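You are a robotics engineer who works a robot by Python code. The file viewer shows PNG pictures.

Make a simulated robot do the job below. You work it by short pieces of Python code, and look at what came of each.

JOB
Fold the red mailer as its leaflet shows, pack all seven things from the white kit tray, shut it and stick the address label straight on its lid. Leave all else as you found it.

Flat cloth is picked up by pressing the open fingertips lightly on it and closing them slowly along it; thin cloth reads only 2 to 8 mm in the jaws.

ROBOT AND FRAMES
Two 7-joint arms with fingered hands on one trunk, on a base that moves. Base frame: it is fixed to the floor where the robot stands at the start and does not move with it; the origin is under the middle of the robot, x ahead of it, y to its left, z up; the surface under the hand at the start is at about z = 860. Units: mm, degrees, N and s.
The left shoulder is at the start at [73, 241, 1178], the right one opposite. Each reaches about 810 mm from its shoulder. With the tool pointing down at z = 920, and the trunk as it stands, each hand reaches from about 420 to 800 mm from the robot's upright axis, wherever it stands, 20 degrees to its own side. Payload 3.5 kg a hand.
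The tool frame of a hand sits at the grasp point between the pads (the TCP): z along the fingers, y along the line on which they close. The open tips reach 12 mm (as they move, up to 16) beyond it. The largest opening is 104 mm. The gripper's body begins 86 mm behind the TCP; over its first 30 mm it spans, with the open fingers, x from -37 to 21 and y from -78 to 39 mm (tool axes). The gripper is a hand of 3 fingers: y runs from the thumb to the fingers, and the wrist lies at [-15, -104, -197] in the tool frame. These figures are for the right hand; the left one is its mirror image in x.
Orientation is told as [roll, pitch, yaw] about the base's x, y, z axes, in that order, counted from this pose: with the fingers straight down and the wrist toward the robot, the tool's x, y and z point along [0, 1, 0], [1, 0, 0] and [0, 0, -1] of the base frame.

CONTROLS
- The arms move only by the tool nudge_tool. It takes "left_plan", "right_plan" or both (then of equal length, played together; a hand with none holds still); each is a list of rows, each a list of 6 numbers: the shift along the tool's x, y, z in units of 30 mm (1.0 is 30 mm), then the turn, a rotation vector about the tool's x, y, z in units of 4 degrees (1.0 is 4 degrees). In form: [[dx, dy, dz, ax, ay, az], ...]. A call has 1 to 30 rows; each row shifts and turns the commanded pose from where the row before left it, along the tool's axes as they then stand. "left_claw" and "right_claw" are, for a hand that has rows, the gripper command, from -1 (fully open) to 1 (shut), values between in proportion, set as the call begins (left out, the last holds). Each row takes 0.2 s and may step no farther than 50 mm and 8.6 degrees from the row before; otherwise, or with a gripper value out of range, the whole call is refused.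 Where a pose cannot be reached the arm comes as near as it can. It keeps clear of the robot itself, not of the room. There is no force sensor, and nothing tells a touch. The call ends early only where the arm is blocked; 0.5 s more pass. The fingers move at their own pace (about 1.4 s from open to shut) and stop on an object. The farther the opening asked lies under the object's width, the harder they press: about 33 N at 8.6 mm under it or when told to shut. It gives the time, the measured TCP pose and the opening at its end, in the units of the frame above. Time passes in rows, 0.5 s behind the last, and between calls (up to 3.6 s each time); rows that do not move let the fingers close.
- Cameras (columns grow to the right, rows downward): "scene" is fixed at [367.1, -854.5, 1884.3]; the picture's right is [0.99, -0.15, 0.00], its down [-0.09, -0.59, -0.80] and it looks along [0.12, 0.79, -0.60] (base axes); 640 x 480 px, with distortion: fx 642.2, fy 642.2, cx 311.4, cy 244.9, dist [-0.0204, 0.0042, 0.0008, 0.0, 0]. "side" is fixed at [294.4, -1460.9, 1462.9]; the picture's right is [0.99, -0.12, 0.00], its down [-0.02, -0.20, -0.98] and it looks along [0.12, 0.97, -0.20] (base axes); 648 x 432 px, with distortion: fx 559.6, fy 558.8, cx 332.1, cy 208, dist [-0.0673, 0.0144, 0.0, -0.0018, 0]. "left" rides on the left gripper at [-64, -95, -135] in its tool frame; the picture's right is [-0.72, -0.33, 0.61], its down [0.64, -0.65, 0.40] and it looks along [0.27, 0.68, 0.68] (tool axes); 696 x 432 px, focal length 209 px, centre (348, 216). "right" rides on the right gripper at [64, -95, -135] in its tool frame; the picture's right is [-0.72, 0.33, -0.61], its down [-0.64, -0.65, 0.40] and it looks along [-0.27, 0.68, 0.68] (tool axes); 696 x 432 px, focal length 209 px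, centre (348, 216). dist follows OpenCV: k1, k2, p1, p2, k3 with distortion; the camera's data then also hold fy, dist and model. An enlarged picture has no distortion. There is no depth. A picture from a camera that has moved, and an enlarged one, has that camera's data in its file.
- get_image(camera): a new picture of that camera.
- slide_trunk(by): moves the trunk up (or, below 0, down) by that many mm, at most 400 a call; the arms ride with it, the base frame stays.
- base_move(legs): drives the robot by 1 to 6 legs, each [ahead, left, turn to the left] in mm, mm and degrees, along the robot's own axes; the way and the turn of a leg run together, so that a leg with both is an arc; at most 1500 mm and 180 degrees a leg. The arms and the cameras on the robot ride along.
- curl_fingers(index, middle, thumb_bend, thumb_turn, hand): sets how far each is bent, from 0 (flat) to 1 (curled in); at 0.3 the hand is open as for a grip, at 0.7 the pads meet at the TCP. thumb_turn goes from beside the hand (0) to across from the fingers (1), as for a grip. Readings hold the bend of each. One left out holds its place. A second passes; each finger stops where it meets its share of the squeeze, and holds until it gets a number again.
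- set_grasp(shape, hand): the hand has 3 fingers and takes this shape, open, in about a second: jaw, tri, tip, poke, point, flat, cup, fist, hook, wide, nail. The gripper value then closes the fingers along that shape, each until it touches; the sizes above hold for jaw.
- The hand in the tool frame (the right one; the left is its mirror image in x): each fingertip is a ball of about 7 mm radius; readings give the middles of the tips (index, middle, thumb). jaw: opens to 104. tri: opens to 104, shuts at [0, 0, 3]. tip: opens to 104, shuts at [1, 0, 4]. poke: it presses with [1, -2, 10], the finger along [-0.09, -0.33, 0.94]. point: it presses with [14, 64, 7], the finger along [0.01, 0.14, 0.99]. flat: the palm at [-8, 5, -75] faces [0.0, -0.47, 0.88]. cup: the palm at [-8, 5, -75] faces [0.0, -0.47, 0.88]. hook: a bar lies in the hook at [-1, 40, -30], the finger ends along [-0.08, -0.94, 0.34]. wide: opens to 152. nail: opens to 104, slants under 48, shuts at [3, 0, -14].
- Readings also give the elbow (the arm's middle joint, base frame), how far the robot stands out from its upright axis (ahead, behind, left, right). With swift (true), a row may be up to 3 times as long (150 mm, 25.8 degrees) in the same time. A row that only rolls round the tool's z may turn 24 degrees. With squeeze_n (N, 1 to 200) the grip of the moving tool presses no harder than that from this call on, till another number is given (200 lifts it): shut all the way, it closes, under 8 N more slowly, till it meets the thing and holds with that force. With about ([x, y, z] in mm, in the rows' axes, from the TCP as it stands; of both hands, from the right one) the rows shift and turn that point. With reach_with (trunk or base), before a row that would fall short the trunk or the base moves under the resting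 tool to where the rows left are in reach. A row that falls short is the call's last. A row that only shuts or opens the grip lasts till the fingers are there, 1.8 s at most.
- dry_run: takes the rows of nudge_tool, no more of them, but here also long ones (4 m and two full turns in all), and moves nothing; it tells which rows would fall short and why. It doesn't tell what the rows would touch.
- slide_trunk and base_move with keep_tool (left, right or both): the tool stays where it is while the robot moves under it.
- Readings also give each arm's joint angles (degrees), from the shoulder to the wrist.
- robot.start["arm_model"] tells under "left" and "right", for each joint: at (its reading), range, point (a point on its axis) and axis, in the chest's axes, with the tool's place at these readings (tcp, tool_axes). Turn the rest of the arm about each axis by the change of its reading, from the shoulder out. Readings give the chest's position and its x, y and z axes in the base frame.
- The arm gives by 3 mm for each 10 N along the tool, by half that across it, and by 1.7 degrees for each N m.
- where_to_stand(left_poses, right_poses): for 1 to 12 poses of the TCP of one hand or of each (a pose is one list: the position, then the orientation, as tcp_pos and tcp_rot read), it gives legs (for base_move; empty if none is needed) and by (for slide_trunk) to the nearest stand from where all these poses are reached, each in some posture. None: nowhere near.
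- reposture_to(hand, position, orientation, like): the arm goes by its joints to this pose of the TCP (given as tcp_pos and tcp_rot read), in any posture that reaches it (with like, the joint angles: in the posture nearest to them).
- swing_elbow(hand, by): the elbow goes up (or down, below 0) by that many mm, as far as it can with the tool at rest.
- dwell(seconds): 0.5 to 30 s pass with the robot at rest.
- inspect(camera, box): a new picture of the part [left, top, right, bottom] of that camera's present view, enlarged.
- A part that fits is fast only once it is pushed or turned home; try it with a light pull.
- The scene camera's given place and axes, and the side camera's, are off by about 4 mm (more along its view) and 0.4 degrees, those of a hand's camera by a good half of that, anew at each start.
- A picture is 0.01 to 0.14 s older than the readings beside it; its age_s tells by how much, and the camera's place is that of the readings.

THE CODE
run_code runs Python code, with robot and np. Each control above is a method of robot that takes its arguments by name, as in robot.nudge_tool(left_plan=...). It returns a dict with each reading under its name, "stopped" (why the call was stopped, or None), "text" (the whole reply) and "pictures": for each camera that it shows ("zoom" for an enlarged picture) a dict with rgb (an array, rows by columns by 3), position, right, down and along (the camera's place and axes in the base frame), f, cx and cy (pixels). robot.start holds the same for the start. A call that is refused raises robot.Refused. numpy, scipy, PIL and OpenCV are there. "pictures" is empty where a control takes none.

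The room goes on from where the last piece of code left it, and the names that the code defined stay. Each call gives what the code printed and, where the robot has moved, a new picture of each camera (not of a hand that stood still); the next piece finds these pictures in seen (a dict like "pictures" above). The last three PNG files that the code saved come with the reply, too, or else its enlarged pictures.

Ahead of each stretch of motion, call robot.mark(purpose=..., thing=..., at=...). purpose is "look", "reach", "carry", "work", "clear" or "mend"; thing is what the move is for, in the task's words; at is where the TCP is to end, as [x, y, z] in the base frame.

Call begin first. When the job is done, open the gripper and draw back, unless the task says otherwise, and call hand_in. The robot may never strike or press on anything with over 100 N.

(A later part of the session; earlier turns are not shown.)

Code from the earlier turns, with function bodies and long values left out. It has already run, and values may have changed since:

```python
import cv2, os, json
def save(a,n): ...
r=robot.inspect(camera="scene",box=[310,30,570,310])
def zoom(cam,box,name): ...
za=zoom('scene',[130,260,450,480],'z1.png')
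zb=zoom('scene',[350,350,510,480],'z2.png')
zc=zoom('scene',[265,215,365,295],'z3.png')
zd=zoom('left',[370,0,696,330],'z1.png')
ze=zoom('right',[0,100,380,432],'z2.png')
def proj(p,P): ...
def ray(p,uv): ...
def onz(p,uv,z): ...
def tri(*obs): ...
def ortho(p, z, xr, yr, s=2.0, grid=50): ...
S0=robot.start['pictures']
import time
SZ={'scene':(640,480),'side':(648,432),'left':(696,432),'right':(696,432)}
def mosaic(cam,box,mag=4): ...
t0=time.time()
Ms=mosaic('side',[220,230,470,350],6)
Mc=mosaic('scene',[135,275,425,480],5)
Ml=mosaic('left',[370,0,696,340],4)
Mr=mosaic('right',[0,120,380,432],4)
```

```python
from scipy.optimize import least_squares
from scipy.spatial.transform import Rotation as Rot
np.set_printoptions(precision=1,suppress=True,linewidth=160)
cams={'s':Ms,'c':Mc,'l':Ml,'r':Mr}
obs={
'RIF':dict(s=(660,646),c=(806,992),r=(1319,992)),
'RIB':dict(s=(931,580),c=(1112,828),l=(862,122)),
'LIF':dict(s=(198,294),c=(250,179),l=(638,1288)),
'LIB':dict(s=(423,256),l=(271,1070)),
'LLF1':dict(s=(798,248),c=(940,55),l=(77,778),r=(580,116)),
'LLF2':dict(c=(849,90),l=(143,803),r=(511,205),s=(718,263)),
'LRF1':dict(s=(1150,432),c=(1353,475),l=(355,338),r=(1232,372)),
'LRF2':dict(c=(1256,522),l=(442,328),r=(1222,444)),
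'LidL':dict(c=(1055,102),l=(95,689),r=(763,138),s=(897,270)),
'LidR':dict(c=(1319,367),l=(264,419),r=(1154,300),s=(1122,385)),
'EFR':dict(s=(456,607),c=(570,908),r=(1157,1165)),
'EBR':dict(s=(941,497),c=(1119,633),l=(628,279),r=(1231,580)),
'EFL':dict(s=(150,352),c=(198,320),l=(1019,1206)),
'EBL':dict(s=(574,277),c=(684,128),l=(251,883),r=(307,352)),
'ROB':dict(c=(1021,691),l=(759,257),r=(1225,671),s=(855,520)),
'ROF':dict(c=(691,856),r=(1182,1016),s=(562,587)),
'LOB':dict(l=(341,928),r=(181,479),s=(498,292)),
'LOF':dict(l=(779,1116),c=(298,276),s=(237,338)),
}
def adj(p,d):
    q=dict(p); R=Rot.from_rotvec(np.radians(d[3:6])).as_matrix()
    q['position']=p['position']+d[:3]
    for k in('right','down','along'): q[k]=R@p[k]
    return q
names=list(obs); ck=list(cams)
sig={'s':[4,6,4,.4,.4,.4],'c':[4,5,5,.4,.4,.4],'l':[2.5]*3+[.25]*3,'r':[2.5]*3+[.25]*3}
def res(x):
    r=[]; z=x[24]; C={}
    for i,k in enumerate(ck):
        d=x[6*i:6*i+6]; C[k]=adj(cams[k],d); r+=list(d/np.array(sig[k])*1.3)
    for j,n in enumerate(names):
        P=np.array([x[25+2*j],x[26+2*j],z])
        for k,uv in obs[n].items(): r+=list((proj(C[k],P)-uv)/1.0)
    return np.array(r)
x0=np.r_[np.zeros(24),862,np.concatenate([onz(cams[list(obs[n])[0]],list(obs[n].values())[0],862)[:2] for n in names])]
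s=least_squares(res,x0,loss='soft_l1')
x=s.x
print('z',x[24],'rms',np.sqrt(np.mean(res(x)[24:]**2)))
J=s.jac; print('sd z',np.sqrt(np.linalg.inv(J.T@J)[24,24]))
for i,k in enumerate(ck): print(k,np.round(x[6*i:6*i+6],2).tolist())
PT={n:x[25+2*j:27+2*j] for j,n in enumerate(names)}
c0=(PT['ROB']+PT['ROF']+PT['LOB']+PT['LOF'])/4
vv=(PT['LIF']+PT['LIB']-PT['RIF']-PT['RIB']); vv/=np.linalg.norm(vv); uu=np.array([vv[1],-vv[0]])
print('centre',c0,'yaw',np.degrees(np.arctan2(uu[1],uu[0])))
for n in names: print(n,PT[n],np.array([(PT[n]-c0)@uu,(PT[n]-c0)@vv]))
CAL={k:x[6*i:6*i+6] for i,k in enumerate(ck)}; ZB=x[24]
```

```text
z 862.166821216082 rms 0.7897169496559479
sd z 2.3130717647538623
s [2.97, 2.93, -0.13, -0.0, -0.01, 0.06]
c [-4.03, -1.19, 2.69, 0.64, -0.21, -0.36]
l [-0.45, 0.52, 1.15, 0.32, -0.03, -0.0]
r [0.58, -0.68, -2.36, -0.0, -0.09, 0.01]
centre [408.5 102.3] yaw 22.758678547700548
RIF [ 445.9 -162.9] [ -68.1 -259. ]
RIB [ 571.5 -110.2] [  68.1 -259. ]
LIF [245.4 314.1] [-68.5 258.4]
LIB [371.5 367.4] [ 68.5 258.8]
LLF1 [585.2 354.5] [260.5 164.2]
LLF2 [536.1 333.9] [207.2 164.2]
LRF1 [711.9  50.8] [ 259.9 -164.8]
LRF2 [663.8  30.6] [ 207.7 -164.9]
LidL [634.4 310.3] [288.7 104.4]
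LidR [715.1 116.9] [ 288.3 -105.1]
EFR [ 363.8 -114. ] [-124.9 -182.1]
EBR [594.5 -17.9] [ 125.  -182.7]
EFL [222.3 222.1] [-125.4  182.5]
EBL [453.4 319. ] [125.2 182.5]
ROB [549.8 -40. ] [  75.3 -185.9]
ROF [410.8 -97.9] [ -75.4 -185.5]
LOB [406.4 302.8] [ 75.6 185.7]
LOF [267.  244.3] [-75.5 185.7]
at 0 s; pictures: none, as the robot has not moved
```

```python
class Fr:
    def __init__(s,c,yaw):
        s.c=np.array([c[0],c[1],0.]); s.yaw=yaw; s.R=Rot.from_euler('z',yaw,degrees=True).as_matrix()
    def w(s,p): return np.asarray(p,float)@s.R.T+s.c
    def l(s,P): return (np.asarray(P,float)-s.c)@s.R
B0=Fr(c0,22.76)
def orthoF(p,F,z,ur,vr,s=2.0,grid=50,dots=True):
    us=np.arange(ur[1],ur[0],-1/s); vs=np.arange(vr[1],vr[0],-1/s)
    U,V=np.meshgrid(us,vs,indexing='ij')
    P=F.w(np.stack([U,V,np.full_like(U,z)],-1))
    uv=proj(p,P).astype(np.float32); zz=(P-p['position'])@p['along']
    im=cv2.remap(np.ascontiguousarray(p['rgb']).astype(np.uint8),uv[...,0],uv[...,1],cv2.INTER_CUBIC); im[zz<=0]=0
    if grid:
        U_=range(int(np.ceil(ur[0]/grid))*grid,int(ur[1])+1,grid); V_=range(int(np.ceil(vr[0]/grid))*grid,int(vr[1])+1,grid)
        for a in U_:
            r_=int(round((ur[1]-a)*s)); cv2.line(im,(0,r_),(10,r_),(255,255,0),1); cv2.putText(im,str(a),(12,r_+4),0,0.4,(255,255,0),1)
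        for b in V_:
            c=int(round((vr[1]-b)*s)); cv2.line(im,(c,0),(c,10),(255,255,0),1); cv2.putText(im,str(b),(c-12,22),0,0.4,(255,255,0),1)
        if dots:
          for a in U_:
            for b in V_: cv2.circle(im,(int(round((vr[1]-b)*s)),int(round((ur[1]-a)*s))),1,(0,255,255),-1)
    return im
MlA=adj(Ml,CAL['l']); McA=adj(Mc,CAL['c']); MsA=adj(Ms,CAL['s']); MrA=adj(Mr,CAL['r'])
im=orthoF(MlA,B0,ZB,(-180,420),(-300,360),2.0)
save((im*1.3).clip(0,255),'z1.png')
im=orthoF(McA,B0,ZB,(-170,170),(-280,-60),4.0,grid=20)
save((im*1.3).clip(0,255),'z2.png')
```

```text
at 0 s; pictures: z1.png, z2.png
```

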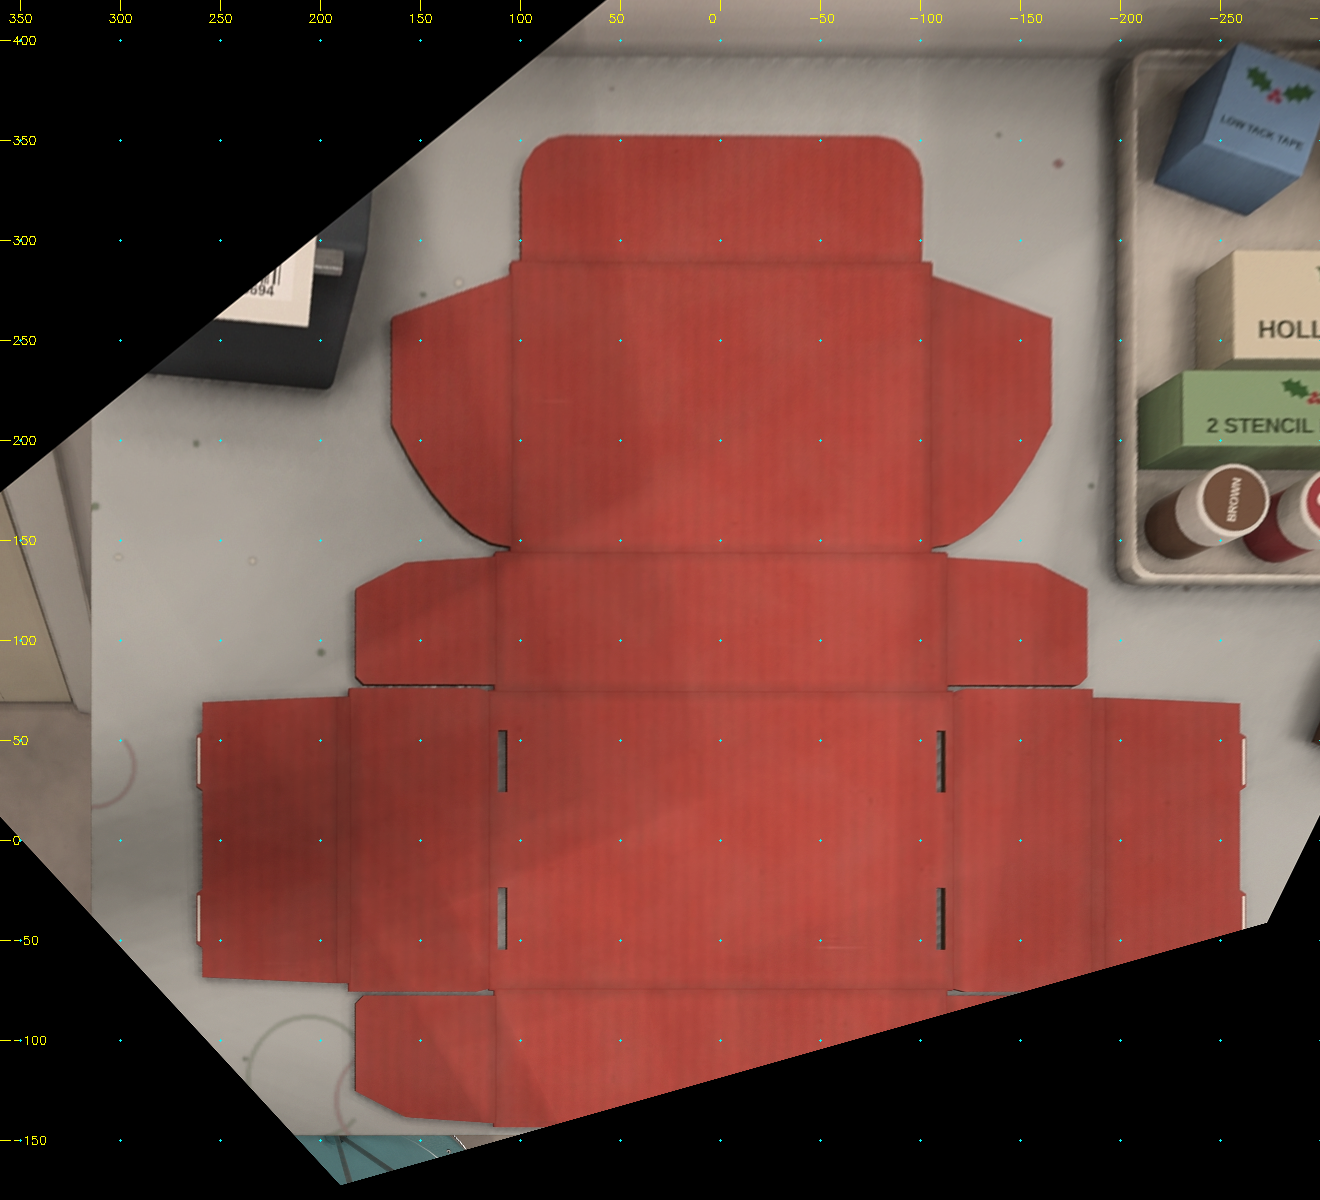

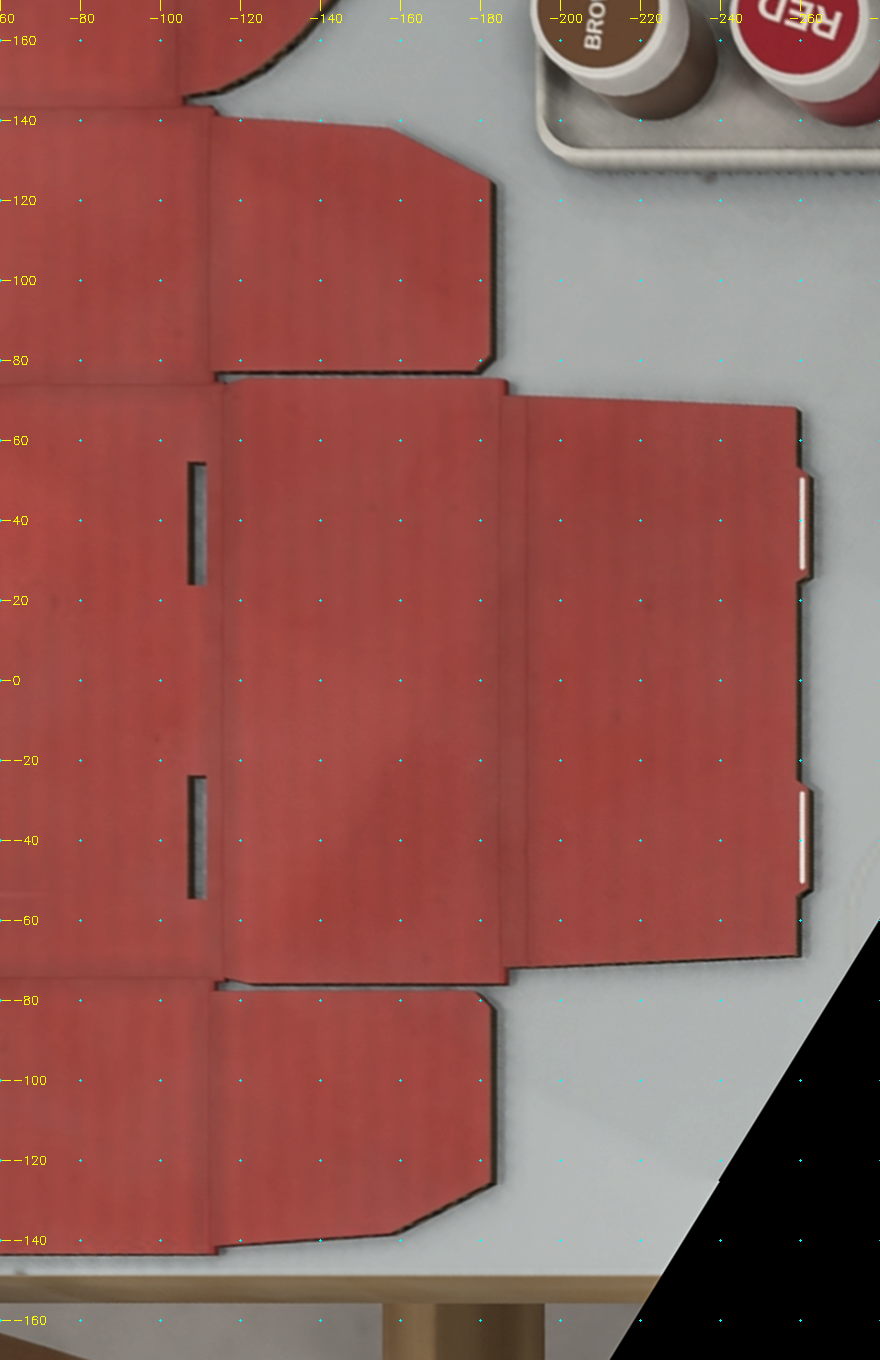

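```python
h1=zoom('side',[240,115,370,215],'z1.png')
h2=zoom('scene',[130,115,350,290],'z2.png')
h3=zoom('side',[330,150,648,400],'z3.png')
```

```text
at 0 s; pictures: z1.png, z2.png, z3.png
```

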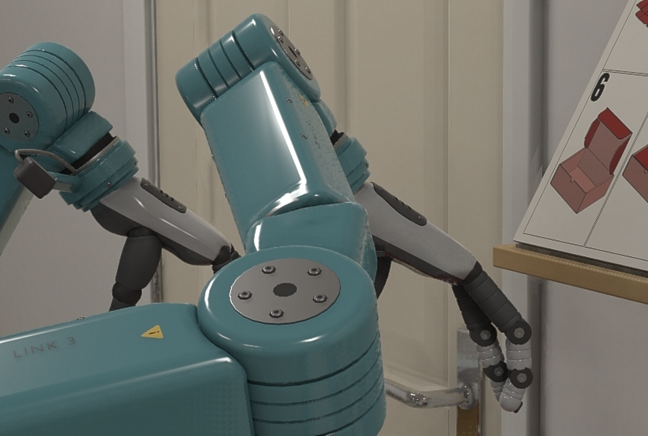

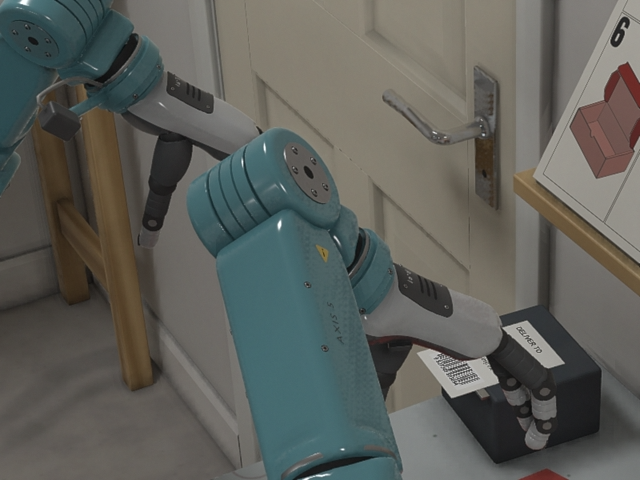

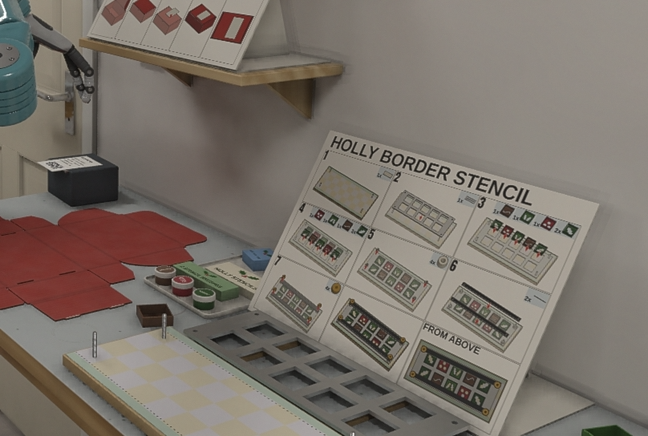

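```python
CK={'scene':'c','side':'s'}
def cal(cam,p): return adj(p,CAL[CK[cam]]) if cam in CK else p
lf=cal('scene',r['pictures']['zoom']); H3=cal('side',h3)
def T(*o,F=None):
    X,e=tri(*o); return ((F or B0).l(X),e)
print('shelf FR',T((lf,(360,462)),(H3,(243,76))))
print('shelf BR',T((lf,(513,395)),(H3,(345,62))))
print('shelf FL',T((lf,(97,257)),(H3,(80,40))))
sc=cal('scene',S0['scene']); sd=cal('side',S0['side'])
print('holly top L',T((sc,(534,322)),(H3,(331,131))))
print('holly bot L',T((cal('scene',zb),(395,378)),(H3,(248,309))))
print('red top L',T((lf,(226,18)),(sd,(388,85))))
Mt=mosaic('scene',[355,350,500,480],6); save(Mt['rgb'],'z1.png'); MtA=cal('scene',Mt)
Mtl=mosaic('left',[410,0,570,90],6); save(Mtl['rgb'],'z2.png'); MtlA=adj(Mtl,CAL['l'])
Mlab=mosaic('right',[0,20,160,160],4); save(Mlab['rgb'],'z3.png'); MlabA=adj(Mlab,CAL['r'])
```

```text
shelf FR (array([ 201.9, -338.9, 1216.8]), [1.3, 1.3])
shelf BR (array([ 397.6, -347.8, 1222.7]), [2.1, 2.1])
shelf FL (array([ 191.6,  110.4, 1215.8]), [1.3, 1.3])
holly top L (array([ 350.1, -374. , 1123.6]), [1.5, 1.5])
holly bot L (array([ 199.7, -375.6,  866.4]), [0.2, 0.2])
red top L (array([ 337.5,   82.8, 1487.9]), [1.8, 1.8])
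at 0 s; pictures: z1.png, z2.png, z3.png
```

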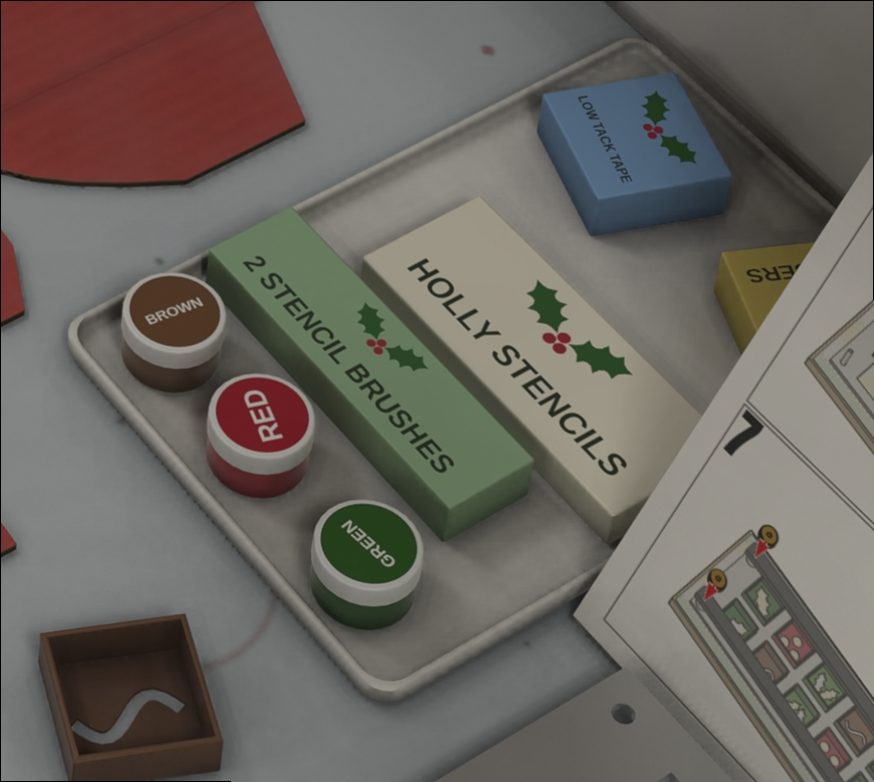

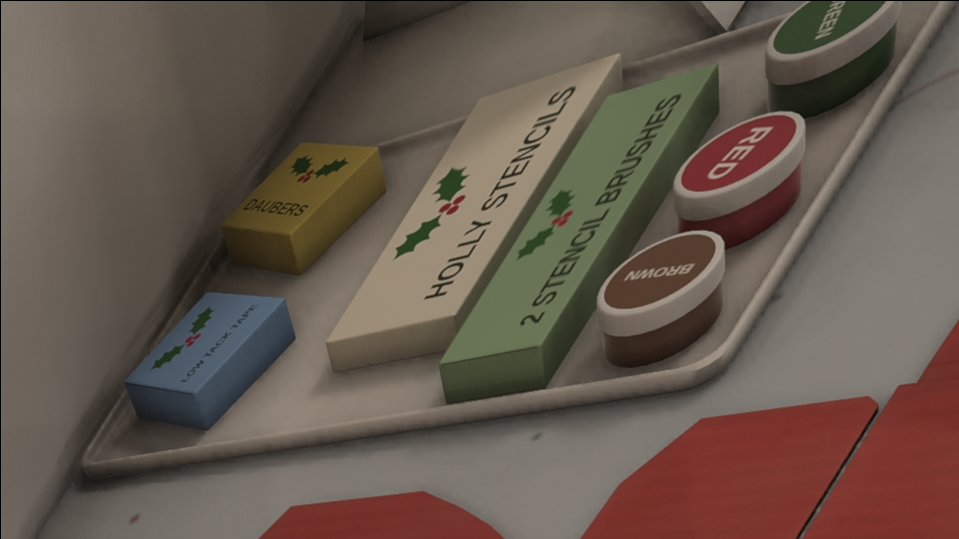

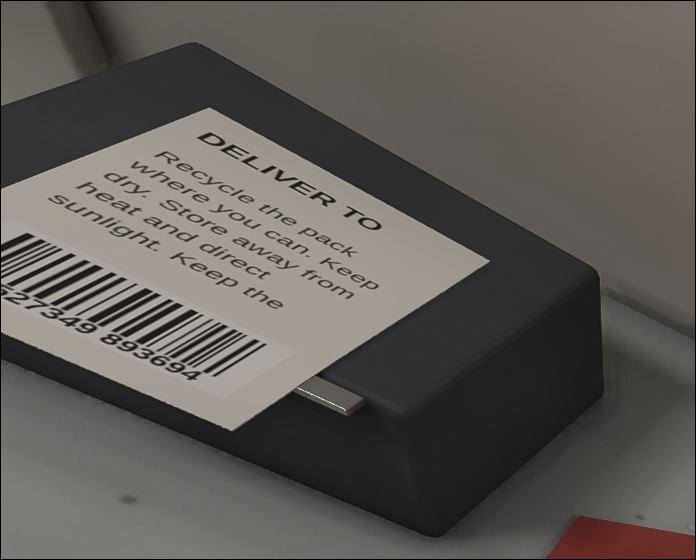

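```python
it={
'brush FL':[(MtA,(208,250)),(MtlA,(543,346)),(MrA,(1295,439))][:2],
'brush BL':[(MtA,(292,208)),(MtlA,(441,365)),(MrA,(1295,439))],
'brush FR':[(MtA,(446,508)),(MtlA,(717,65))],
'brush BL bot':[(MtlA,(447,402)),(MsA,(1141,445))][:1],
'sten FL':[(MtA,(363,259)),(MtlA,(455,318))],
'sten BL':[(MtA,(480,197)),(MtlA,(328,344)),(MrA,(1337,376))],
'sten FR':[(MtA,(610,516)),(MtlA,(620,55))],
'tape FL':[(MtA,(541,94)),(MtlA,(198,393))],
'tape BL':[(MtA,(675,73)),(MtlA,(127,383))],
'tape FR':[(MtA,(593,203)),(MtlA,(286,298))],
'tape BR':[(MtA,(732,176)),(MtlA,(206,293))],
'daub FL':[(MtA,(721,253)),(MtlA,(291,234))],
'brown':[(MtA,(174,310)),(MtlA,(661,271)),(MrA,(1317,538))],
'red':[(MtA,(261,413)),(MtlA,(740,153)),(MrA,(1382,558))],
'green':[(MtA,(367,541)),(MsA,(1186,551))],
}
for k,o in it.items():
    if len(o)>1: print(k,T(*o))
zl=cal('scene',zc)
print('label BR',T((zl,(405,195)),(MlabA,(489,262)),(MsA,(827,96))))
print('label BL',T((zl,(323,101)),(MlabA,(209,108)),(MsA,(768,66))))
print('label FR',T((zl,(161,270)),(MlabA,(233,430)),(MsA,(647,120))))
print('label FL',T((zl,(82,172)),(MsA,(597,86))))
for nm,uv in dict(FL=(291,234),BL=(222,227),FR=(379,146),BR=(301,143)).items(): print('daub',nm,B0.l(onz(MtlA,uv,888)))
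print('tray floor', [B0.l(onz(MtlA,(447,402),z)) for z in (861,863,865)])
print('brown box',[B0.l(onz(MtA,uv,880)) for uv in [(40,633),(185,616),(222,738),(72,758)]])
```

```text
brush FL (array([ 183. , -206.6,  880.8]), [0.2, 0.2])
brush BL (array([ 218.5, -206.4,  880.1]), [0.9, 0.6, 1.1])
brush FR (array([ 183.3, -330.2,  880.8]), [0.2, 0.2])
sten FL (array([ 227.7, -234.9,  877.1]), [0.1, 0.1])
sten BL (array([ 278.6, -235.1,  877.5]), [0.8, 0.4, 0.4])
sten FR (array([ 227.1, -358.3,  877.8]), [0.0, 0.0])
tape FL (array([ 324.5, -213.4,  883.4]), [0.4, 0.4])
tape BL (array([ 372. , -230.3,  882.5]), [0.7, 0.7])
tape FR (array([ 308. , -260. ,  882.8]), [0.9, 0.9])
tape BR (array([ 356.3, -276.3,  882.9]), [0.3, 0.3])
daub FL (array([ 328.4, -300.1,  883.2]), [0.0, 0.0])
brown (array([ 154.5, -224.3,  885.9]), [0.5, 0.7, 0.7])
red (array([ 153.2, -273. ,  885.9]), [0.2, 0.9, 0.8])
green (array([ 152.5, -328.7,  883.8]), [0.4, 0.4])
label BR (array([306.7, 208.1, 935.7]), [0.1, 0.2, 0.3])
label BL (array([313.2, 283.8, 935.7]), [0.5, 0.3, 0.7])
label FR (array([193.7, 218.5, 934.7]), [1.3, 0.2, 1.5])
label FL (array([199.3, 292.2, 936.3]), [0.2, 0.2])
daub FL [ 323.1 -292.8  888. ]
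daub BL [ 366.6 -310.9  888. ]
daub FR [ 305.4 -333.   888. ]
daub BR [ 350.7 -352.2  888. ]
tray floor [array([ 221.4, -210.9,  861. ]), array([ 219.8, -208.5,  863. ]), array([ 218.3, -206. ,  865. ])]
brown box [array([  47.4, -300.1,  880. ]), array([  89. , -318.6,  880. ]), array([  72.4, -358.7,  880. ]), array([  30.3, -340.7,  880. ])]
at 0 s; pictures: none, as the robot has not moved
```

```python
R0=np.array([[0,1,0],[1,0,0],[0,0,-1.]]).T
def rpy2R(rpy): return Rot.from_euler('xyz',rpy,degrees=True).as_matrix()@R0
def R2rpy(R): return Rot.from_matrix(R@R0.T).as_euler('xyz',degrees=True)
st=robot.start
def pose(h,s=None):
    s=s or st
    return np.array(s[h+'_tcp_pos'],float), rpy2R(s[h+'_tcp_rot'])
def planeview(p,O,ex,ey,xr,yr,s=3,grid=20):
    # image right=ex, down=ey
    X,Y=np.meshgrid(np.arange(xr[0],xr[1],1/s),np.arange(yr[0],yr[1],1/s))
    P=np.asarray(O)+X[...,None]*np.asarray(ex)+Y[...,None]*np.asarray(ey)
    uv=proj(p,P).astype(np.float32)
    im=cv2.remap(np.ascontiguousarray(p['rgb']).astype(np.uint8),uv[...,0],uv[...,1],cv2.INTER_CUBIC)
    im=(im*1.3).clip(0,255).astype(np.uint8)
    A=range(int(np.ceil(xr[0]/grid))*grid,int(xr[1])+1,grid); Bb=range(int(np.ceil(yr[0]/grid))*grid,int(yr[1])+1,grid)
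    for a in A: cv2.putText(im,str(a),(int((a-xr[0])*s)-10,12),0,0.35,(255,255,0),1)
    for b in Bb: cv2.putText(im,str(b),(0,int((b-yr[0])*s)+4),0,0.35,(255,255,0),1)
    for a in A:
        for b in Bb: cv2.circle(im,(int(round((a-xr[0])*s)),int(round((b-yr[0])*s))),1,(0,255,255),-1)
    return im
hs=cal('side',mosaic('side',[215,115,365,215],6))
P,R=pose('right'); a=planeview(hs,P+R[:,0]*-11,R[:,1],R[:,2],(-180,100),(-290,30),2.4)
P,R=pose('left'); b=planeview(hs,P,R[:,1],R[:,2],(-180,100),(-290,30),2.4)
save(np.hstack([a,b]),'z1.png')
hc=cal('scene',mosaic('scene',[150,140,230,220],6))
P,R=pose('left'); b=planeview(hc,P,R[:,1],R[:,2],(-130,20),(-170,30),4)
hc2=cal('scene',mosaic('scene',[260,205,340,285],6))
P,R=pose('right'); a=planeview(hc2,P+R[:,0]*-11,R[:,1],R[:,2],(-60,100),(-170,30),4)
save(np.hstack([b,a]),'z2.png')
```

```text
at 0 s; pictures: z1.png, z2.png
```

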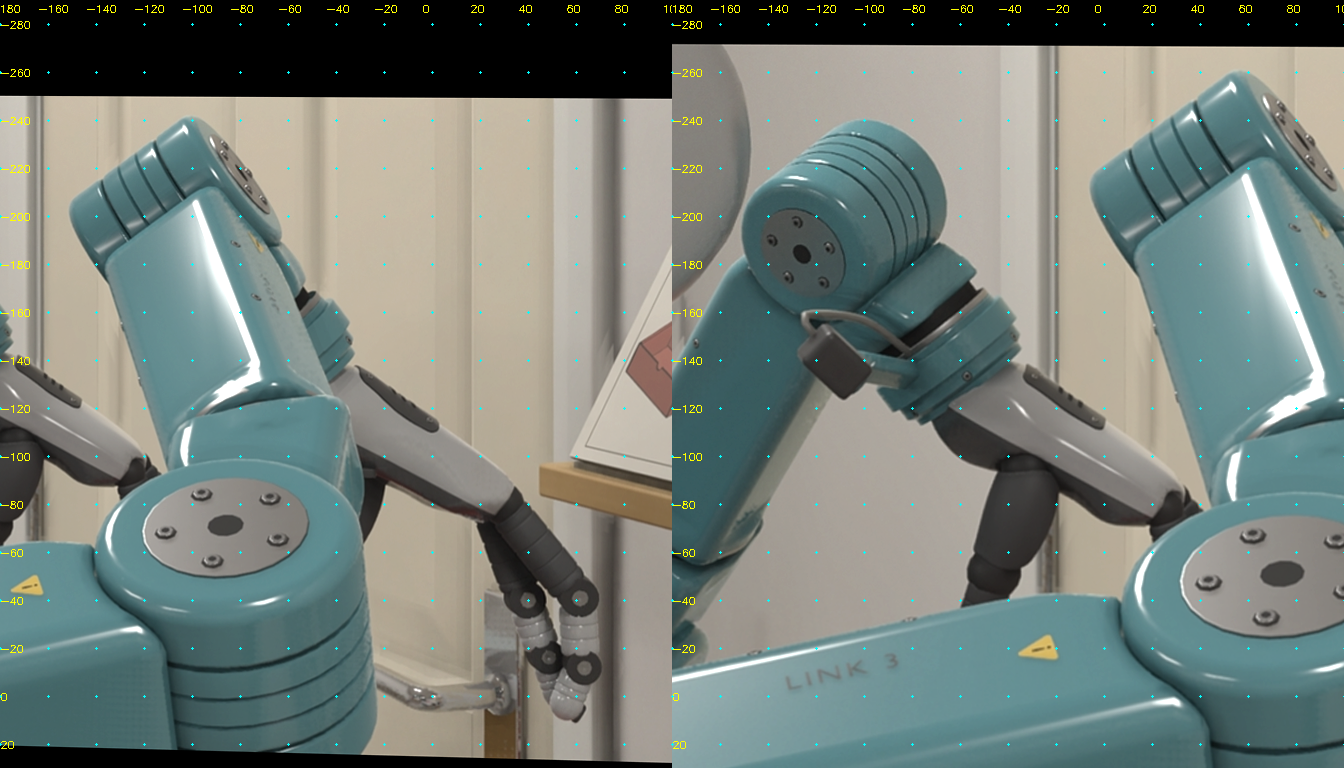

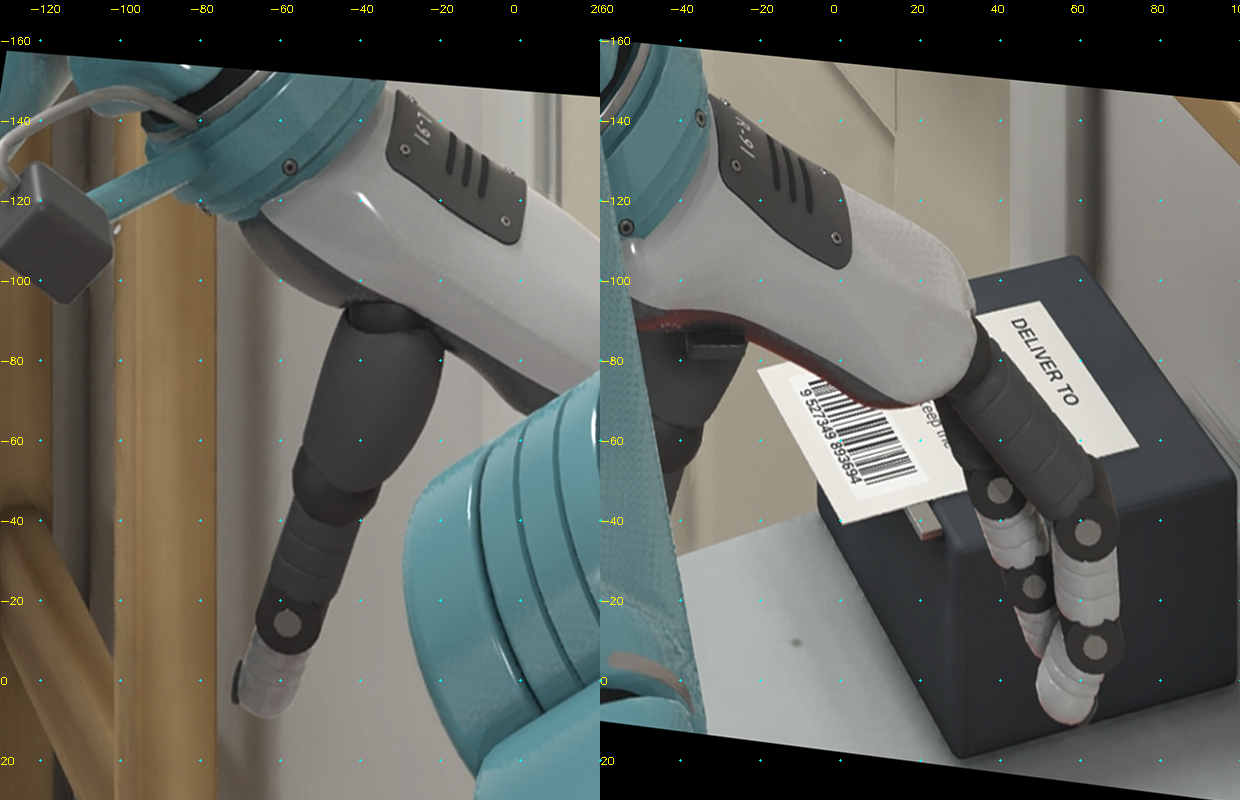

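```python
AM=robot.start['arm_model']
def chest(s=None):
    s=s or st
    return np.array(s['chest position'],float), np.array(s['chest axes'],float).T
def fk(h,q,full=False):
    m=AM[h]; R=np.eye(3); t=np.zeros(3); pts=[]; axs=[]
    for i in range(7):
        p=np.array(m['point'][i]); a=np.array(m['axis'][i]); a=a/np.linalg.norm(a)
        pts.append(R@p+t); axs.append(R@a)
        Ri=Rot.from_rotvec(a*np.radians(q[i]-m['at'][i])).as_matrix()
        t=t+R@(p-Ri@p); R=R@Ri
    P=R@np.array(m['tcp'])+t; Rt=R@np.array(m['tool_axes']).T
    return (P,Rt,np.array(pts),np.array(axs)) if full else (P,Rt)
def ik(h,P,R,q0,ch,iters=80,wn=0.02):
    cp,cR=ch; Pt=cR.T@(P-cp); Rt=cR.T@R
    rg=np.array(AM[h]['range']); mid=rg.mean(1); half=(rg[:,1]-rg[:,0])/2
    q=np.array(q0,float)
    for it in range(iters):
        p,r_,pts,axs=fk(h,q,True)
        e=np.r_[(Pt-p),200*Rot.from_matrix(Rt@r_.T).as_rotvec()]
        J=np.vstack([np.cross(axs,p-pts).T,200*axs.T])
        Jp=J.T@np.linalg.inv(J@J.T+25*np.eye(6))
        g=-((q-mid)/half)**5*wn*10
        dq=Jp@e+(np.eye(7)-Jp@J)@g*(it<iters-12)
        n=np.abs(dq).max()
        if n>0.25: dq*=0.25/n
        q=np.clip(q+np.degrees(dq),rg[:,0],rg[:,1])
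    p,r_,pts,axs=fk(h,q,True)
    err=np.linalg.norm(Pt-p)+200*np.linalg.norm(Rot.from_matrix(Rt@r_.T).as_rotvec())
    marg=np.minimum(q-rg[:,0],rg[:,1]-q).min()
    return q,err,marg,(pts@cR.T+cp)
for h in('left','right'):
    p,r_,pts,axs=fk(h,st[h+'_joint angles'],True); cp,cR=chest()
    print(h,cR@p+cp,pose(h)[0],(cR@pts[3]+cp),st[h+'_elbow'])
    P,R=pose(h); print(' wrist in tool',R.T@(cR@pts[5]+cp-P),R.T@(cR@pts[6]+cp-P),R.T@cR@axs[6]*100)
def chest_at(D,v=0,dz=0,dyaw=0):
    cp,cR=chest(robot.start); Rz=Rot.from_euler('z',B0.yaw+dyaw,degrees=True).as_matrix()
    return B0.w([-D,v,0])+Rz@np.array([54.4,0,1181.4+dz]), Rz@cR
def ori(yaw=0,pitch=0,roll=0,F=None):
    # yaw about z rel. to box; pitch>0: tool z leans toward its +y (wrist lower); roll about horizontal heading axis
    F=F or B0
    return Rot.from_euler('z',F.yaw+yaw,degrees=True).as_matrix()@Rot.from_euler('x',roll,degrees=True).as_matrix()@Rot.from_euler('y',-pitch,degrees=True).as_matrix()@R0
print(ori(-B0.yaw,30).T*100)
tests={'R front thumb':('right',[-150,-40,875],ori(0,25)),
'R side thumb':('right',[0,-262,875],ori(90,25)),
'R side top':('right',[0,-115,1010],ori(90,10)),
'R pinch':('right',[0,-112,880],ori(90,0)),
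'R hold':('right',[0,-50,872],ori(90,0)),
'R side fing':('right',[0,-225,915],ori(-90,-55)),
'R back fing':('right',[140,-150,915],ori(-90,-70)),
'R front fing':('right',[-120,-40,915],ori(180,-55)),
'R tape':('right',[340,-245,875],ori(0,0)),
'L hold':('left',[0,50,872],ori(-90,0)),
'L back fing':('left',[140,150,915],ori(90,-70)),
'L side thumb':('left',[0,262,875],ori(-90,25)),
}
for D in (480,540,600):
  for dz in (0,120):
    print('D',D,'dz',dz)
    for k,(h,p,R) in tests.items():
        best=None
        for q0 in ([30,30,-20 if h=='right' else 20,90,60,-60,40],[10,50,0,100,0,-60,0],[20,30,0,90,-60,60,0]):
            o=ik(h,B0.w(p),R,q0,chest_at(D,0,dz),50)
            sc_=o[1]*10-o[2]
            if best is None or sc_<best[0]: best=(sc_,o)
        q,e,m,pts=best[1]; print('  %-14s err %.0f marg %.0f'%(k,e,m),np.round(q).astype(int),'elbow',B0.l(pts[3]).round())
```

```text
left [ 321.2  386.  1122.6] [ 321.7  385.6 1122. ] [  90.   535.5 1109.3] [85.9, 534.3, 1108.5]
 wrist in tool [  15.3 -105.1 -197.8] [  15.4  -72.  -153.9] [ -0.  -60.3 -79.8]
right [ 464.5   53.  1156.6] [ 463.6   52.5 1155.9] [ 370.9 -212.8 1230.7] [368.7, -210.9, 1231.7]
 wrist in tool [ -14.3 -103.6 -198. ] [ -14.4  -70.5 -154.1] [-0.2 60.2 79.9]
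[[  0.  100.    0. ]
 [ 86.6   0.   50. ]
 [ 50.    0.  -86.6]]
D 480 dz 0
  R front thumb  err 0 marg 6 [-13   5 -56 138 -58 -73  40] elbow [-500. -241.  891.]
  R side thumb   err 0 marg 38 [ 51  54 -48  75 -52  77  91] elbow [-260. -472. 1049.]
  R side top     err 0 marg 36 [ 70  40 -47  99 101 -79 -40] elbow [-182. -419. 1078.]
  R pinch        err 0 marg 40 [ 61  36 -55  95  86 -75 -44] elbow [-192. -399. 1034.]
  R hold         err 0 marg 43 [ 62  28 -59  92  81 -72 -39] elbow [-172. -358. 1026.]
  R side fing    err 0 marg 33 [ 70  59 -65 103 -90  82 -50] elbow [-245. -486. 1104.]
  R back fing    err 0 marg 35 [ 77  30 -64  54 -82  80 -73] elbow [-146. -369. 1090.]
  R front fing   err 0 marg 12 [  99   11 -105  132 -115   88  123] elbow [-105. -272. 1173.]
  R tape         err 76 marg 2 [ 87   1 -20   4  16 -44   1] elbow [-105. -238. 1142.]
  L hold         err 0 marg 41 [ 61  27 -56  92  79 -74 -39] elbow [-174.  354. 1020.]
  L back fing    err 0 marg 35 [ 77  30 -64  54 -82  80 -73] elbow [-146.  369. 1090.]
  L side thumb   err 0 marg 38 [ 51  54 -48  75 -52  77  91] elbow [-260.  473. 1049.]
D 480 dz 120
  R front thumb  err 0 marg 27 [-16   8 -49 117 -64 -55  62] elbow [-515. -264. 1017.]
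  R side thumb   err 0 marg 36 [ 47  41 -49  51 -56  79  72] elbow [-241. -423. 1121.]
  R side top     err 0 marg 44 [ 60  41 -56  95 -82  67 128] elbow [-206. -422. 1160.]
  R pinch        err 0 marg 49 [ 50  31 -56  82 -99  66 122] elbow [-214. -375. 1107.]
  R hold         err 0 marg 45 [  50   22  -57   78 -106   65  127] elbow [-201. -330. 1094.]
  R side fing    err 0 marg 42 [  53   52  -60   93 -101   73  -58] elbow [-254. -464. 1162.]
  R back fing    err 0 marg 26 [ 64  13 -29  28  65 -81  86] elbow [-145. -293. 1153.]
  R front fing   err 0 marg 24 [  75   14 -109  120 -140   89  114] elbow [-136. -286. 1168.]
  R tape         err 113 marg 0 [ 77   0 -23   2  16 -32   3] elbow [-115. -231. 1214.]
  L hold         err 0 marg 45 [  50   22  -57   78 -106   65  127] elbow [-201.  330. 1094.]
  L back fing    err 0 marg 26 [ 69  17 -59  28 -88  74 -93] elbow [-141.  308. 1167.]
  L side thumb   err 0 marg 36 [ 47  41 -49  51 -56  79  72] elbow [-241.  423. 1121.]
D 540 dz 0
  R front thumb  err 0 marg 11 [ -1   3 -50 133 -47 -76  38] elbow [-497. -235.  877.]
  R side thumb   err 0 marg 31 [ 64  43 -55  52 -53  84  85] elbow [-260. -428. 1058.]
  R side top     err 0 marg 41 [ 84  37 -64  80 -69  74 128] elbow [-214. -400. 1125.]
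  R pinch        err 0 marg 42 [ 71  30 -62  76 -87  73 126] elbow [-218. -370. 1062.]
  R hold         err 0 marg 42 [ 70  21 -62  73 -93  72 130] elbow [-205. -327. 1051.]
  R side fing    err 0 marg 33 [ 78  50 -71  86 -88  82 -58] elbow [-263. -456. 1112.]
  R back fing    err 19 marg 14 [ 82   3  21  16  14 -93  82] elbow [-170. -266. 1117.]
  R front fing   err 0 marg 22 [  97   16 -102  122 -115   86  109] elbow [-168. -295. 1166.]
  R tape         err 147 marg 0 [ 88   1 -20   2  13 -42   0] elbow [-164. -235. 1150.]
  L hold         err 0 marg 42 [ 70  21 -62  73 -93  72 130] elbow [-205.  327. 1051.]
  L back fing    err 19 marg 9 [ 86  10 -54  11 -92  84 -94] elbow [-168.  268. 1130.]
  L side thumb   err 0 marg 31 [ 64  43 -55  52 -53  84  85] elbow [-260.  428. 1058.]
D 540 dz 120
  R front thumb  err 0 marg 31 [ -1  11 -52 113 -53 -62  63] elbow [-498. -278.  999.]
  R side thumb   err 15 marg 20 [  58   25  -31   22  101  -92 -115] elbow [-237. -355. 1137.]
  R side top     err 0 marg 45 [ 68  33 -59  75 -77  70 118] elbow [-230. -386. 1176.]
  R pinch        err 0 marg 46 [ 60  23 -60  61 -92  66 111] elbow [-233. -336. 1130.]
  R hold         err 0 marg 37 [ 60  14 -61  56 -96  63 114] elbow [-222. -291. 1125.]
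  R side fing    err 0 marg 42 [ 62  44 -66  75 -97  73 -66] elbow [-269. -431. 1168.]
  R back fing    err 49 marg 7 [ 74   4  21   9  15 -79  76] elbow [-181. -271. 1199.]
  R front fing   err 0 marg 28 [  76   16 -105  111 -136   84  104] elbow [-194. -296. 1177.]
  R tape         err 179 marg 9 [  77    8 -115   11   94  -14   19] elbow [-189. -255. 1176.]
  L hold         err 0 marg 38 [ 60  15 -61  56 -96  63 114] elbow [-222.  292. 1125.]
  L back fing    err 49 marg 7 [ 74   4  21   9  15 -79  76] elbow [-181.  271. 1199.]
  L side thumb   err 13 marg 7 [  63   21  -14    9   82  -94 -121] elbow [-218.  341. 1156.]
D 600 dz 0
  R front thumb  err 0 marg 19 [ 11   4 -46 125 -38 -77  40] elbow [-492. -239.  877.]
  R side thumb   err 18 marg 8 [  77   22  -32   10   98  -98 -109] elbow [-252. -340. 1096.]
  R side top     err 0 marg 35 [ 88  25 -65  55 -68  80 116] elbow [-244. -346. 1141.]
  R pinch        err 0 marg 39 [ 78  19 -64  50 -83  76 112] elbow [-247. -314. 1086.]
  R hold         err 0 marg 33 [ 78  10 -64  45 -87  73 114] elbow [-240. -269. 1083.]
  R side fing    err 0 marg 32 [ 83  39 -75  64 -86  83 -68] elbow [-282. -411. 1121.]
  R back fing    err 78 marg 9 [ 85   7 -25  11  56 -83  87] elbow [-227. -264. 1134.]
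  R front fing   err 0 marg 32 [  96   17 -100  110 -114   83   97] elbow [-230. -301. 1160.]
  R tape         err 219 marg 0 [ 89   1 -21   2  10 -41  -1] elbow [-224. -237. 1154.]
  L hold         err 0 marg 33 [ 78  10 -64  45 -87  73 114] elbow [-240.  270. 1083.]
  L back fing    err 85 marg 1 [ 89   5  17   3  15 -85  80] elbow [-226.  275. 1155.]
  L side thumb   err 18 marg 8 [  77   22  -33   10   98  -98 -109] elbow [-252.  340. 1096.]
D 600 dz 120
  R front thumb  err 0 marg 33 [  9  10 -50 106 -45 -62  62] elbow [-504. -273.  998.]
  R side thumb   err 63 marg 6 [  68   20  -34    8   99  -92 -119] elbow [-266. -329. 1170.]
  R side top     err 0 marg 40 [ 76  22 -61  48 -74  75 105] elbow [-254. -329. 1199.]
  R pinch        err 2 marg 13 [ 71   2 -42  15  78 -72 -94] elbow [-248. -234. 1178.]
  R hold         err 15 marg 17 [ 70  -1 -54  19 -95  67  94] elbow [-254. -211. 1168.]
  R side fing    err 0 marg 41 [ 70  32 -69  50 -94  74 -78] elbow [-283. -376. 1179.]
  R back fing    err 123 marg 2 [  78    7  -45    4 -100   79  -99] elbow [-236. -254. 1212.]
  R front fing   err 0 marg 32 [  77   16 -102  100 -132   78   94] elbow [-250. -294. 1185.]
  R tape         err 237 marg 23 [ 67   6 -27  25  10 -30  15] elbow [-255. -259. 1164.]
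  L hold         err 14 marg 14 [ 69  -4 -36  16  68 -69 -89] elbow [-254.  202. 1170.]
  L back fing    err 111 marg 23 [ 68   6  -8  25  39 -79  85] elbow [-253.  265. 1169.]
  L side thumb   err 63 marg 6 [  68   20  -34    8  100  -92 -119] elbow [-266.  329. 1170.]
at 0 s; pictures: none, as the robot has not moved
```

```python
from scipy.spatial.transform import Slerp
ZT=859.7   # table
CMD={h:pose(h) for h in('left','right')}
def upd(r):
    global st
    st=dict(st); st.update({k:v for k,v in r.items() if k not in('pictures','text')})
    return r
def resync(*hs):
    for h in hs or ('left','right'): CMD[h]=pose(h)
def interp(a,b,t):
    dR=Rot.from_matrix(a[1].T@b[1]).as_rotvec()
    return a[0]+(b[0]-a[0])*t, a[1]@Rot.from_rotvec(dR*t).as_matrix()
def densify(start,wps,step=40,ang=8):
    out=[]; cur=start
    for w in wps:
        s_=w[2] if len(w)>2 else step
        d=np.linalg.norm(w[0]-cur[0]); a=np.degrees(np.linalg.norm(Rot.from_matrix(cur[1].T@w[1]).as_rotvec()))
        n=max(1,int(np.ceil(max(d/s_,a/ang)-1e-6)))
        out+=[interp(cur,w,(i+1)/n) for i in range(n)]; cur=w[:2]
    return out
def torows(start,ps):
    rows=[]; P,R=start
    for Q,S in ps:
        rows.append([float(v) for v in np.r_[R.T@(Q-P)/30,np.degrees(Rot.from_matrix(R.T@S).as_rotvec())/4]]); P,R=Q,S
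    return rows
def report(F=None):
    F=F or B0
    for h in('left','right'):
        P,R=pose(h); e=P-CMD[h][0]; a=np.degrees(Rot.from_matrix(R@CMD[h][1].T).as_rotvec())
        tips=[F.l(P+R@np.array(t)) for t in st[h+'_fingertips']]
        print(h,'tcp',F.l(P),'err',e@F.R,a@F.R,'w',st[h+'_grip_width'],'tips',*tips,'q',np.round(st[h+'_joint angles']).astype(int))
def go(left=None,right=None,step=40,ang=8,quiet=False,**kw):
    ps={}
    for h,w in(('left',left),('right',right)):
        if w is not None: ps[h]=densify(CMD[h],w,step,ang)
    n=max(len(v) for v in ps.values())
    for h in ps: ps[h]+= [ps[h][-1]]*(n-len(ps[h]))
    nc=int(np.ceil(n/30)); per=int(np.ceil(n/nc))
    for i in range(0,n,per):
        a={h+'_plan':torows(CMD[h],ps[h][i:i+per]) for h in ps}
        r=upd(robot.nudge_tool(**a,**kw))
        for h in ps: CMD[h]=ps[h][i:i+per][-1][:2]
        if r['stopped']:
            print('STOPPED',r['stopped']); print(r['text'][:600]); report(); resync(*ps); return r
    if not quiet: report()
    return r
def dry(left=None,right=None,step=40,ang=8):
    a={}
    for h,w in(('left',left),('right',right)):
        if w is not None:
            ps=densify(CMD[h],w,step,ang)
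            if len(ps)>30: ps=[ps[int(round(i))] for i in np.linspace(0,len(ps)-1,30)]
            a[h+'_plan']=ps
    n=max(len(v) for v in a.values())
    a={k:torows(CMD[k[:-5]],v+[v[-1]]*(n-len(v))) for k,v in a.items()}
    r=robot.dry_run(**a); print(r['text'][:900]); return r
# ---- panel model (flat coords u,v) ----
def mir(P): return [(u,-v) for u,v in P]
earF=[(-77.5,112),(-77.5,179),(-81,182.5),(-125,182.5),(-138,158),(-141,112)]
earB=[(-u,v) for u,v in earF]
flap=[(146.5,104),(148.5,115),(156.5,127.5),(172.5,143.5),(190,155),(208,164.5),(260.3,164.5),(281.5,104)]
outer=[(-75.5,115.5),(-75.5,184.5),(75.5,184.5),(75.5,115.5)]
strip=[(-71.3,184.5),(-71.3,191.5),(71.3,191.5),(71.3,184.5)]
inner=[(-71,191.5),(-68.3,259),(-52.5,259),(-51,262.5),(-27,262.5),(-25.5,259),(25.5,259),(27,262.5),(51,262.5),(52.5,259),(68.3,259),(71,191.5)]
PAN={'base':(None,None,None,[(-74.5,-115.5),(-74.5,115.5),(74.5,115.5),(74.5,-115.5)]),
'front':('base',(-74.5,0),(0,1),[(-74.5,-113),(-143.5,-113),(-143.5,113),(-74.5,113)]),
'back':('base',(74.5,0),(0,-1),[(74.5,-113),(143.5,-113),(143.5,113),(74.5,113)]),
'lid':('back',(143.5,0),(0,-1),[(143.5,-105),(288.5,-105),(288.5,105),(143.5,105)]),
'tuck':('lid',(288.5,0),(0,-1),[(288.5,-100),(330,-100),(346,-93),(352,-78),(352,78),(346,93),(330,100),(288.5,100)])}
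for sfx,sg,f in(('L',1,lambda P:P),('R',-1,mir)):
    PAN['eF'+sfx]=('front',(0,112*sg),(sg,0),f(earF)); PAN['eB'+sfx]=('back',(0,112*sg),(sg,0),f(earB))
    PAN['flap'+sfx]=('lid',(0,104*sg),(sg,0),f(flap)); PAN['out'+sfx]=('base',(0,115.5*sg),(sg,0),f(outer))
    PAN['strip'+sfx]=('out'+sfx,(0,184.5*sg),(sg,0),f(strip)); PAN['in'+sfx]=('strip'+sfx,(0,191.5*sg),(sg,0),f(inner))
ZH=861.0
def panT(A,n):
    par,p,a,_=PAN[n]
    if par is None: return np.eye(3),np.array([0,0,ZH])
    R,t=panT(A,par); p=np.array([*p,0.]); Ri=Rot.from_rotvec(np.radians(A.get(n,0))*np.array([*a,0.])).as_matrix()
    return R@Ri, t+R@(p-Ri@p)
def ppt(A,n,u,v,w=0):
    R,t=panT(A,n); return R@np.array([u,v,w],float)+t
def ppoly(A,n):
    R,t=panT(A,n); return np.array([R@np.array([u,v,0.])+t for u,v in PAN[n][3]])
def overlay(p,A,F,names=None,col=(0,255,0),im=None):
    im=np.ascontiguousarray(p['rgb']).astype(np.uint8).copy() if im is None else im
    for n in names or PAN:
        P=F.w(ppoly(A,n))
        if ((P-p['position'])@p['along']).min()<5: continue
        cv2.polylines(im,[np.round(proj(p,P)*16).astype(np.int32)],True,col,1,cv2.LINE_AA,4)
    return im
print(ppoly(dict(back=90),'tuck')[3],ppoly(dict(front=90,eFL=90),'eFL')[2],ppoly(dict(outR=90,stripR=90,inR=90),'inR')[1])
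tgt=B0.w([-490,0,0]); print(tgt, st['robot x, y, heading'])
```

```text
[  74.5  -78.  1138.5] [ -4.  112.  867.5] [ -68.3 -108.5  862.5]
[-43.3 -87.3   0. ] [-0.5, -1.7, -0.2]
at 0 s; pictures: none, as the robot has not moved
```

```python
def leg_to(u,v,dyaw=0):
    x,y,hd=st['robot x, y, heading']; t=B0.w([u,v,0]); th=B0.yaw+dyaw-hd
    d=Rot.from_euler('z',-(hd+th/2),degrees=True).apply([t[0]-x,t[1]-y,0]); k=1 if abs(th)<1e-3 else np.radians(th/2)/np.sin(np.radians(th/2))
    return [float(d[0]*k),float(d[1]*k),float(th)]
lg=leg_to(-490,0); print(lg)
robot.mark(purpose="reach",thing="red mailer",at=[float(v) for v in B0.w([-150,-40,900])])
r=upd(robot.base_move(legs=[lg])); print(r['text'])
resync(); x,y,hd=st['robot x, y, heading']; print(B0.l([x,y,0]),hd-B0.yaw); report()
```

```text
[-59.12967118833058, -76.0413555412931, 22.96]
t: 1.9
left_tcp_pos: [99.8, 395.5, 1121.9]
left_tcp_rot: [0.0, 0.1, 23.2]
left_grip_width: 104.0
left_shape: jaw
left_bend: [0.3, 0.3, 0.3, 0.97]
left_fingertips: [[-6.2, 58.3, 3.4], [11.2, 59.8, 3.2], [0.4, -58.8, 2.0]]
left_joint angles: [7.6, 72.5, 52.8, 139.2, 91.1, -109.1, 36.8]
left_elbow: [-169.0, 442.6, 1110.1]
right_tcp_pos: [361.7, 146.5, 1156.8]
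right_tcp_rot: [0.0, 0.0, 23.1]
right_grip_width: 103.8
right_shape: jaw
right_bend: [0.3, 0.3, 0.3, 0.97]
right_fingertips: [[5.8, 58.3, 2.8], [-11.0, 58.9, 3.8], [0.6, -59.2, 1.4]]
right_joint angles: [106.1, -0.3, -63.8, 94.5, 59.5, -115.2, 80.9]
right_elbow: [380.0, -134.6, 1229.5]
trunk travel left (down, up): [-275.0, 479.0]
robot x, y, heading: [-43.4, -87.9, 23.2]
stands out: [539.0, 240.0, 606.0, 303.0]
chest position: [5.5, -64.3, 1182.0]
chest axes: [[0.9092, 0.3892, -0.1481], [-0.3935, 0.9193, 0.0], [0.1362, 0.0583, 0.989]]
[-490.3   -0.6    0. ] 0.4399999999999977
left tcp [-171.3  389.8 1121.9] err [0. 0. 0.] [0. 0. 0.] w 104.0 tips [-112.9  384.  1118.4] [-111.5  401.5 1118.6] [-230.1  389.7 1120. ] q [   8   72   53  139   91 -109   37]
right tcp [ -26.1   58.9 1156.8] err [0. 0. 0.] [0. 0. 0.] w 103.8 tips [  32.2   65.  1154. ] [  32.9   48.2 1153. ] [ -85.3   59.1 1155.4] q [ 106    0  -64   94   60 -115   81]
at 2 s; pictures: scene, right, left, side
```

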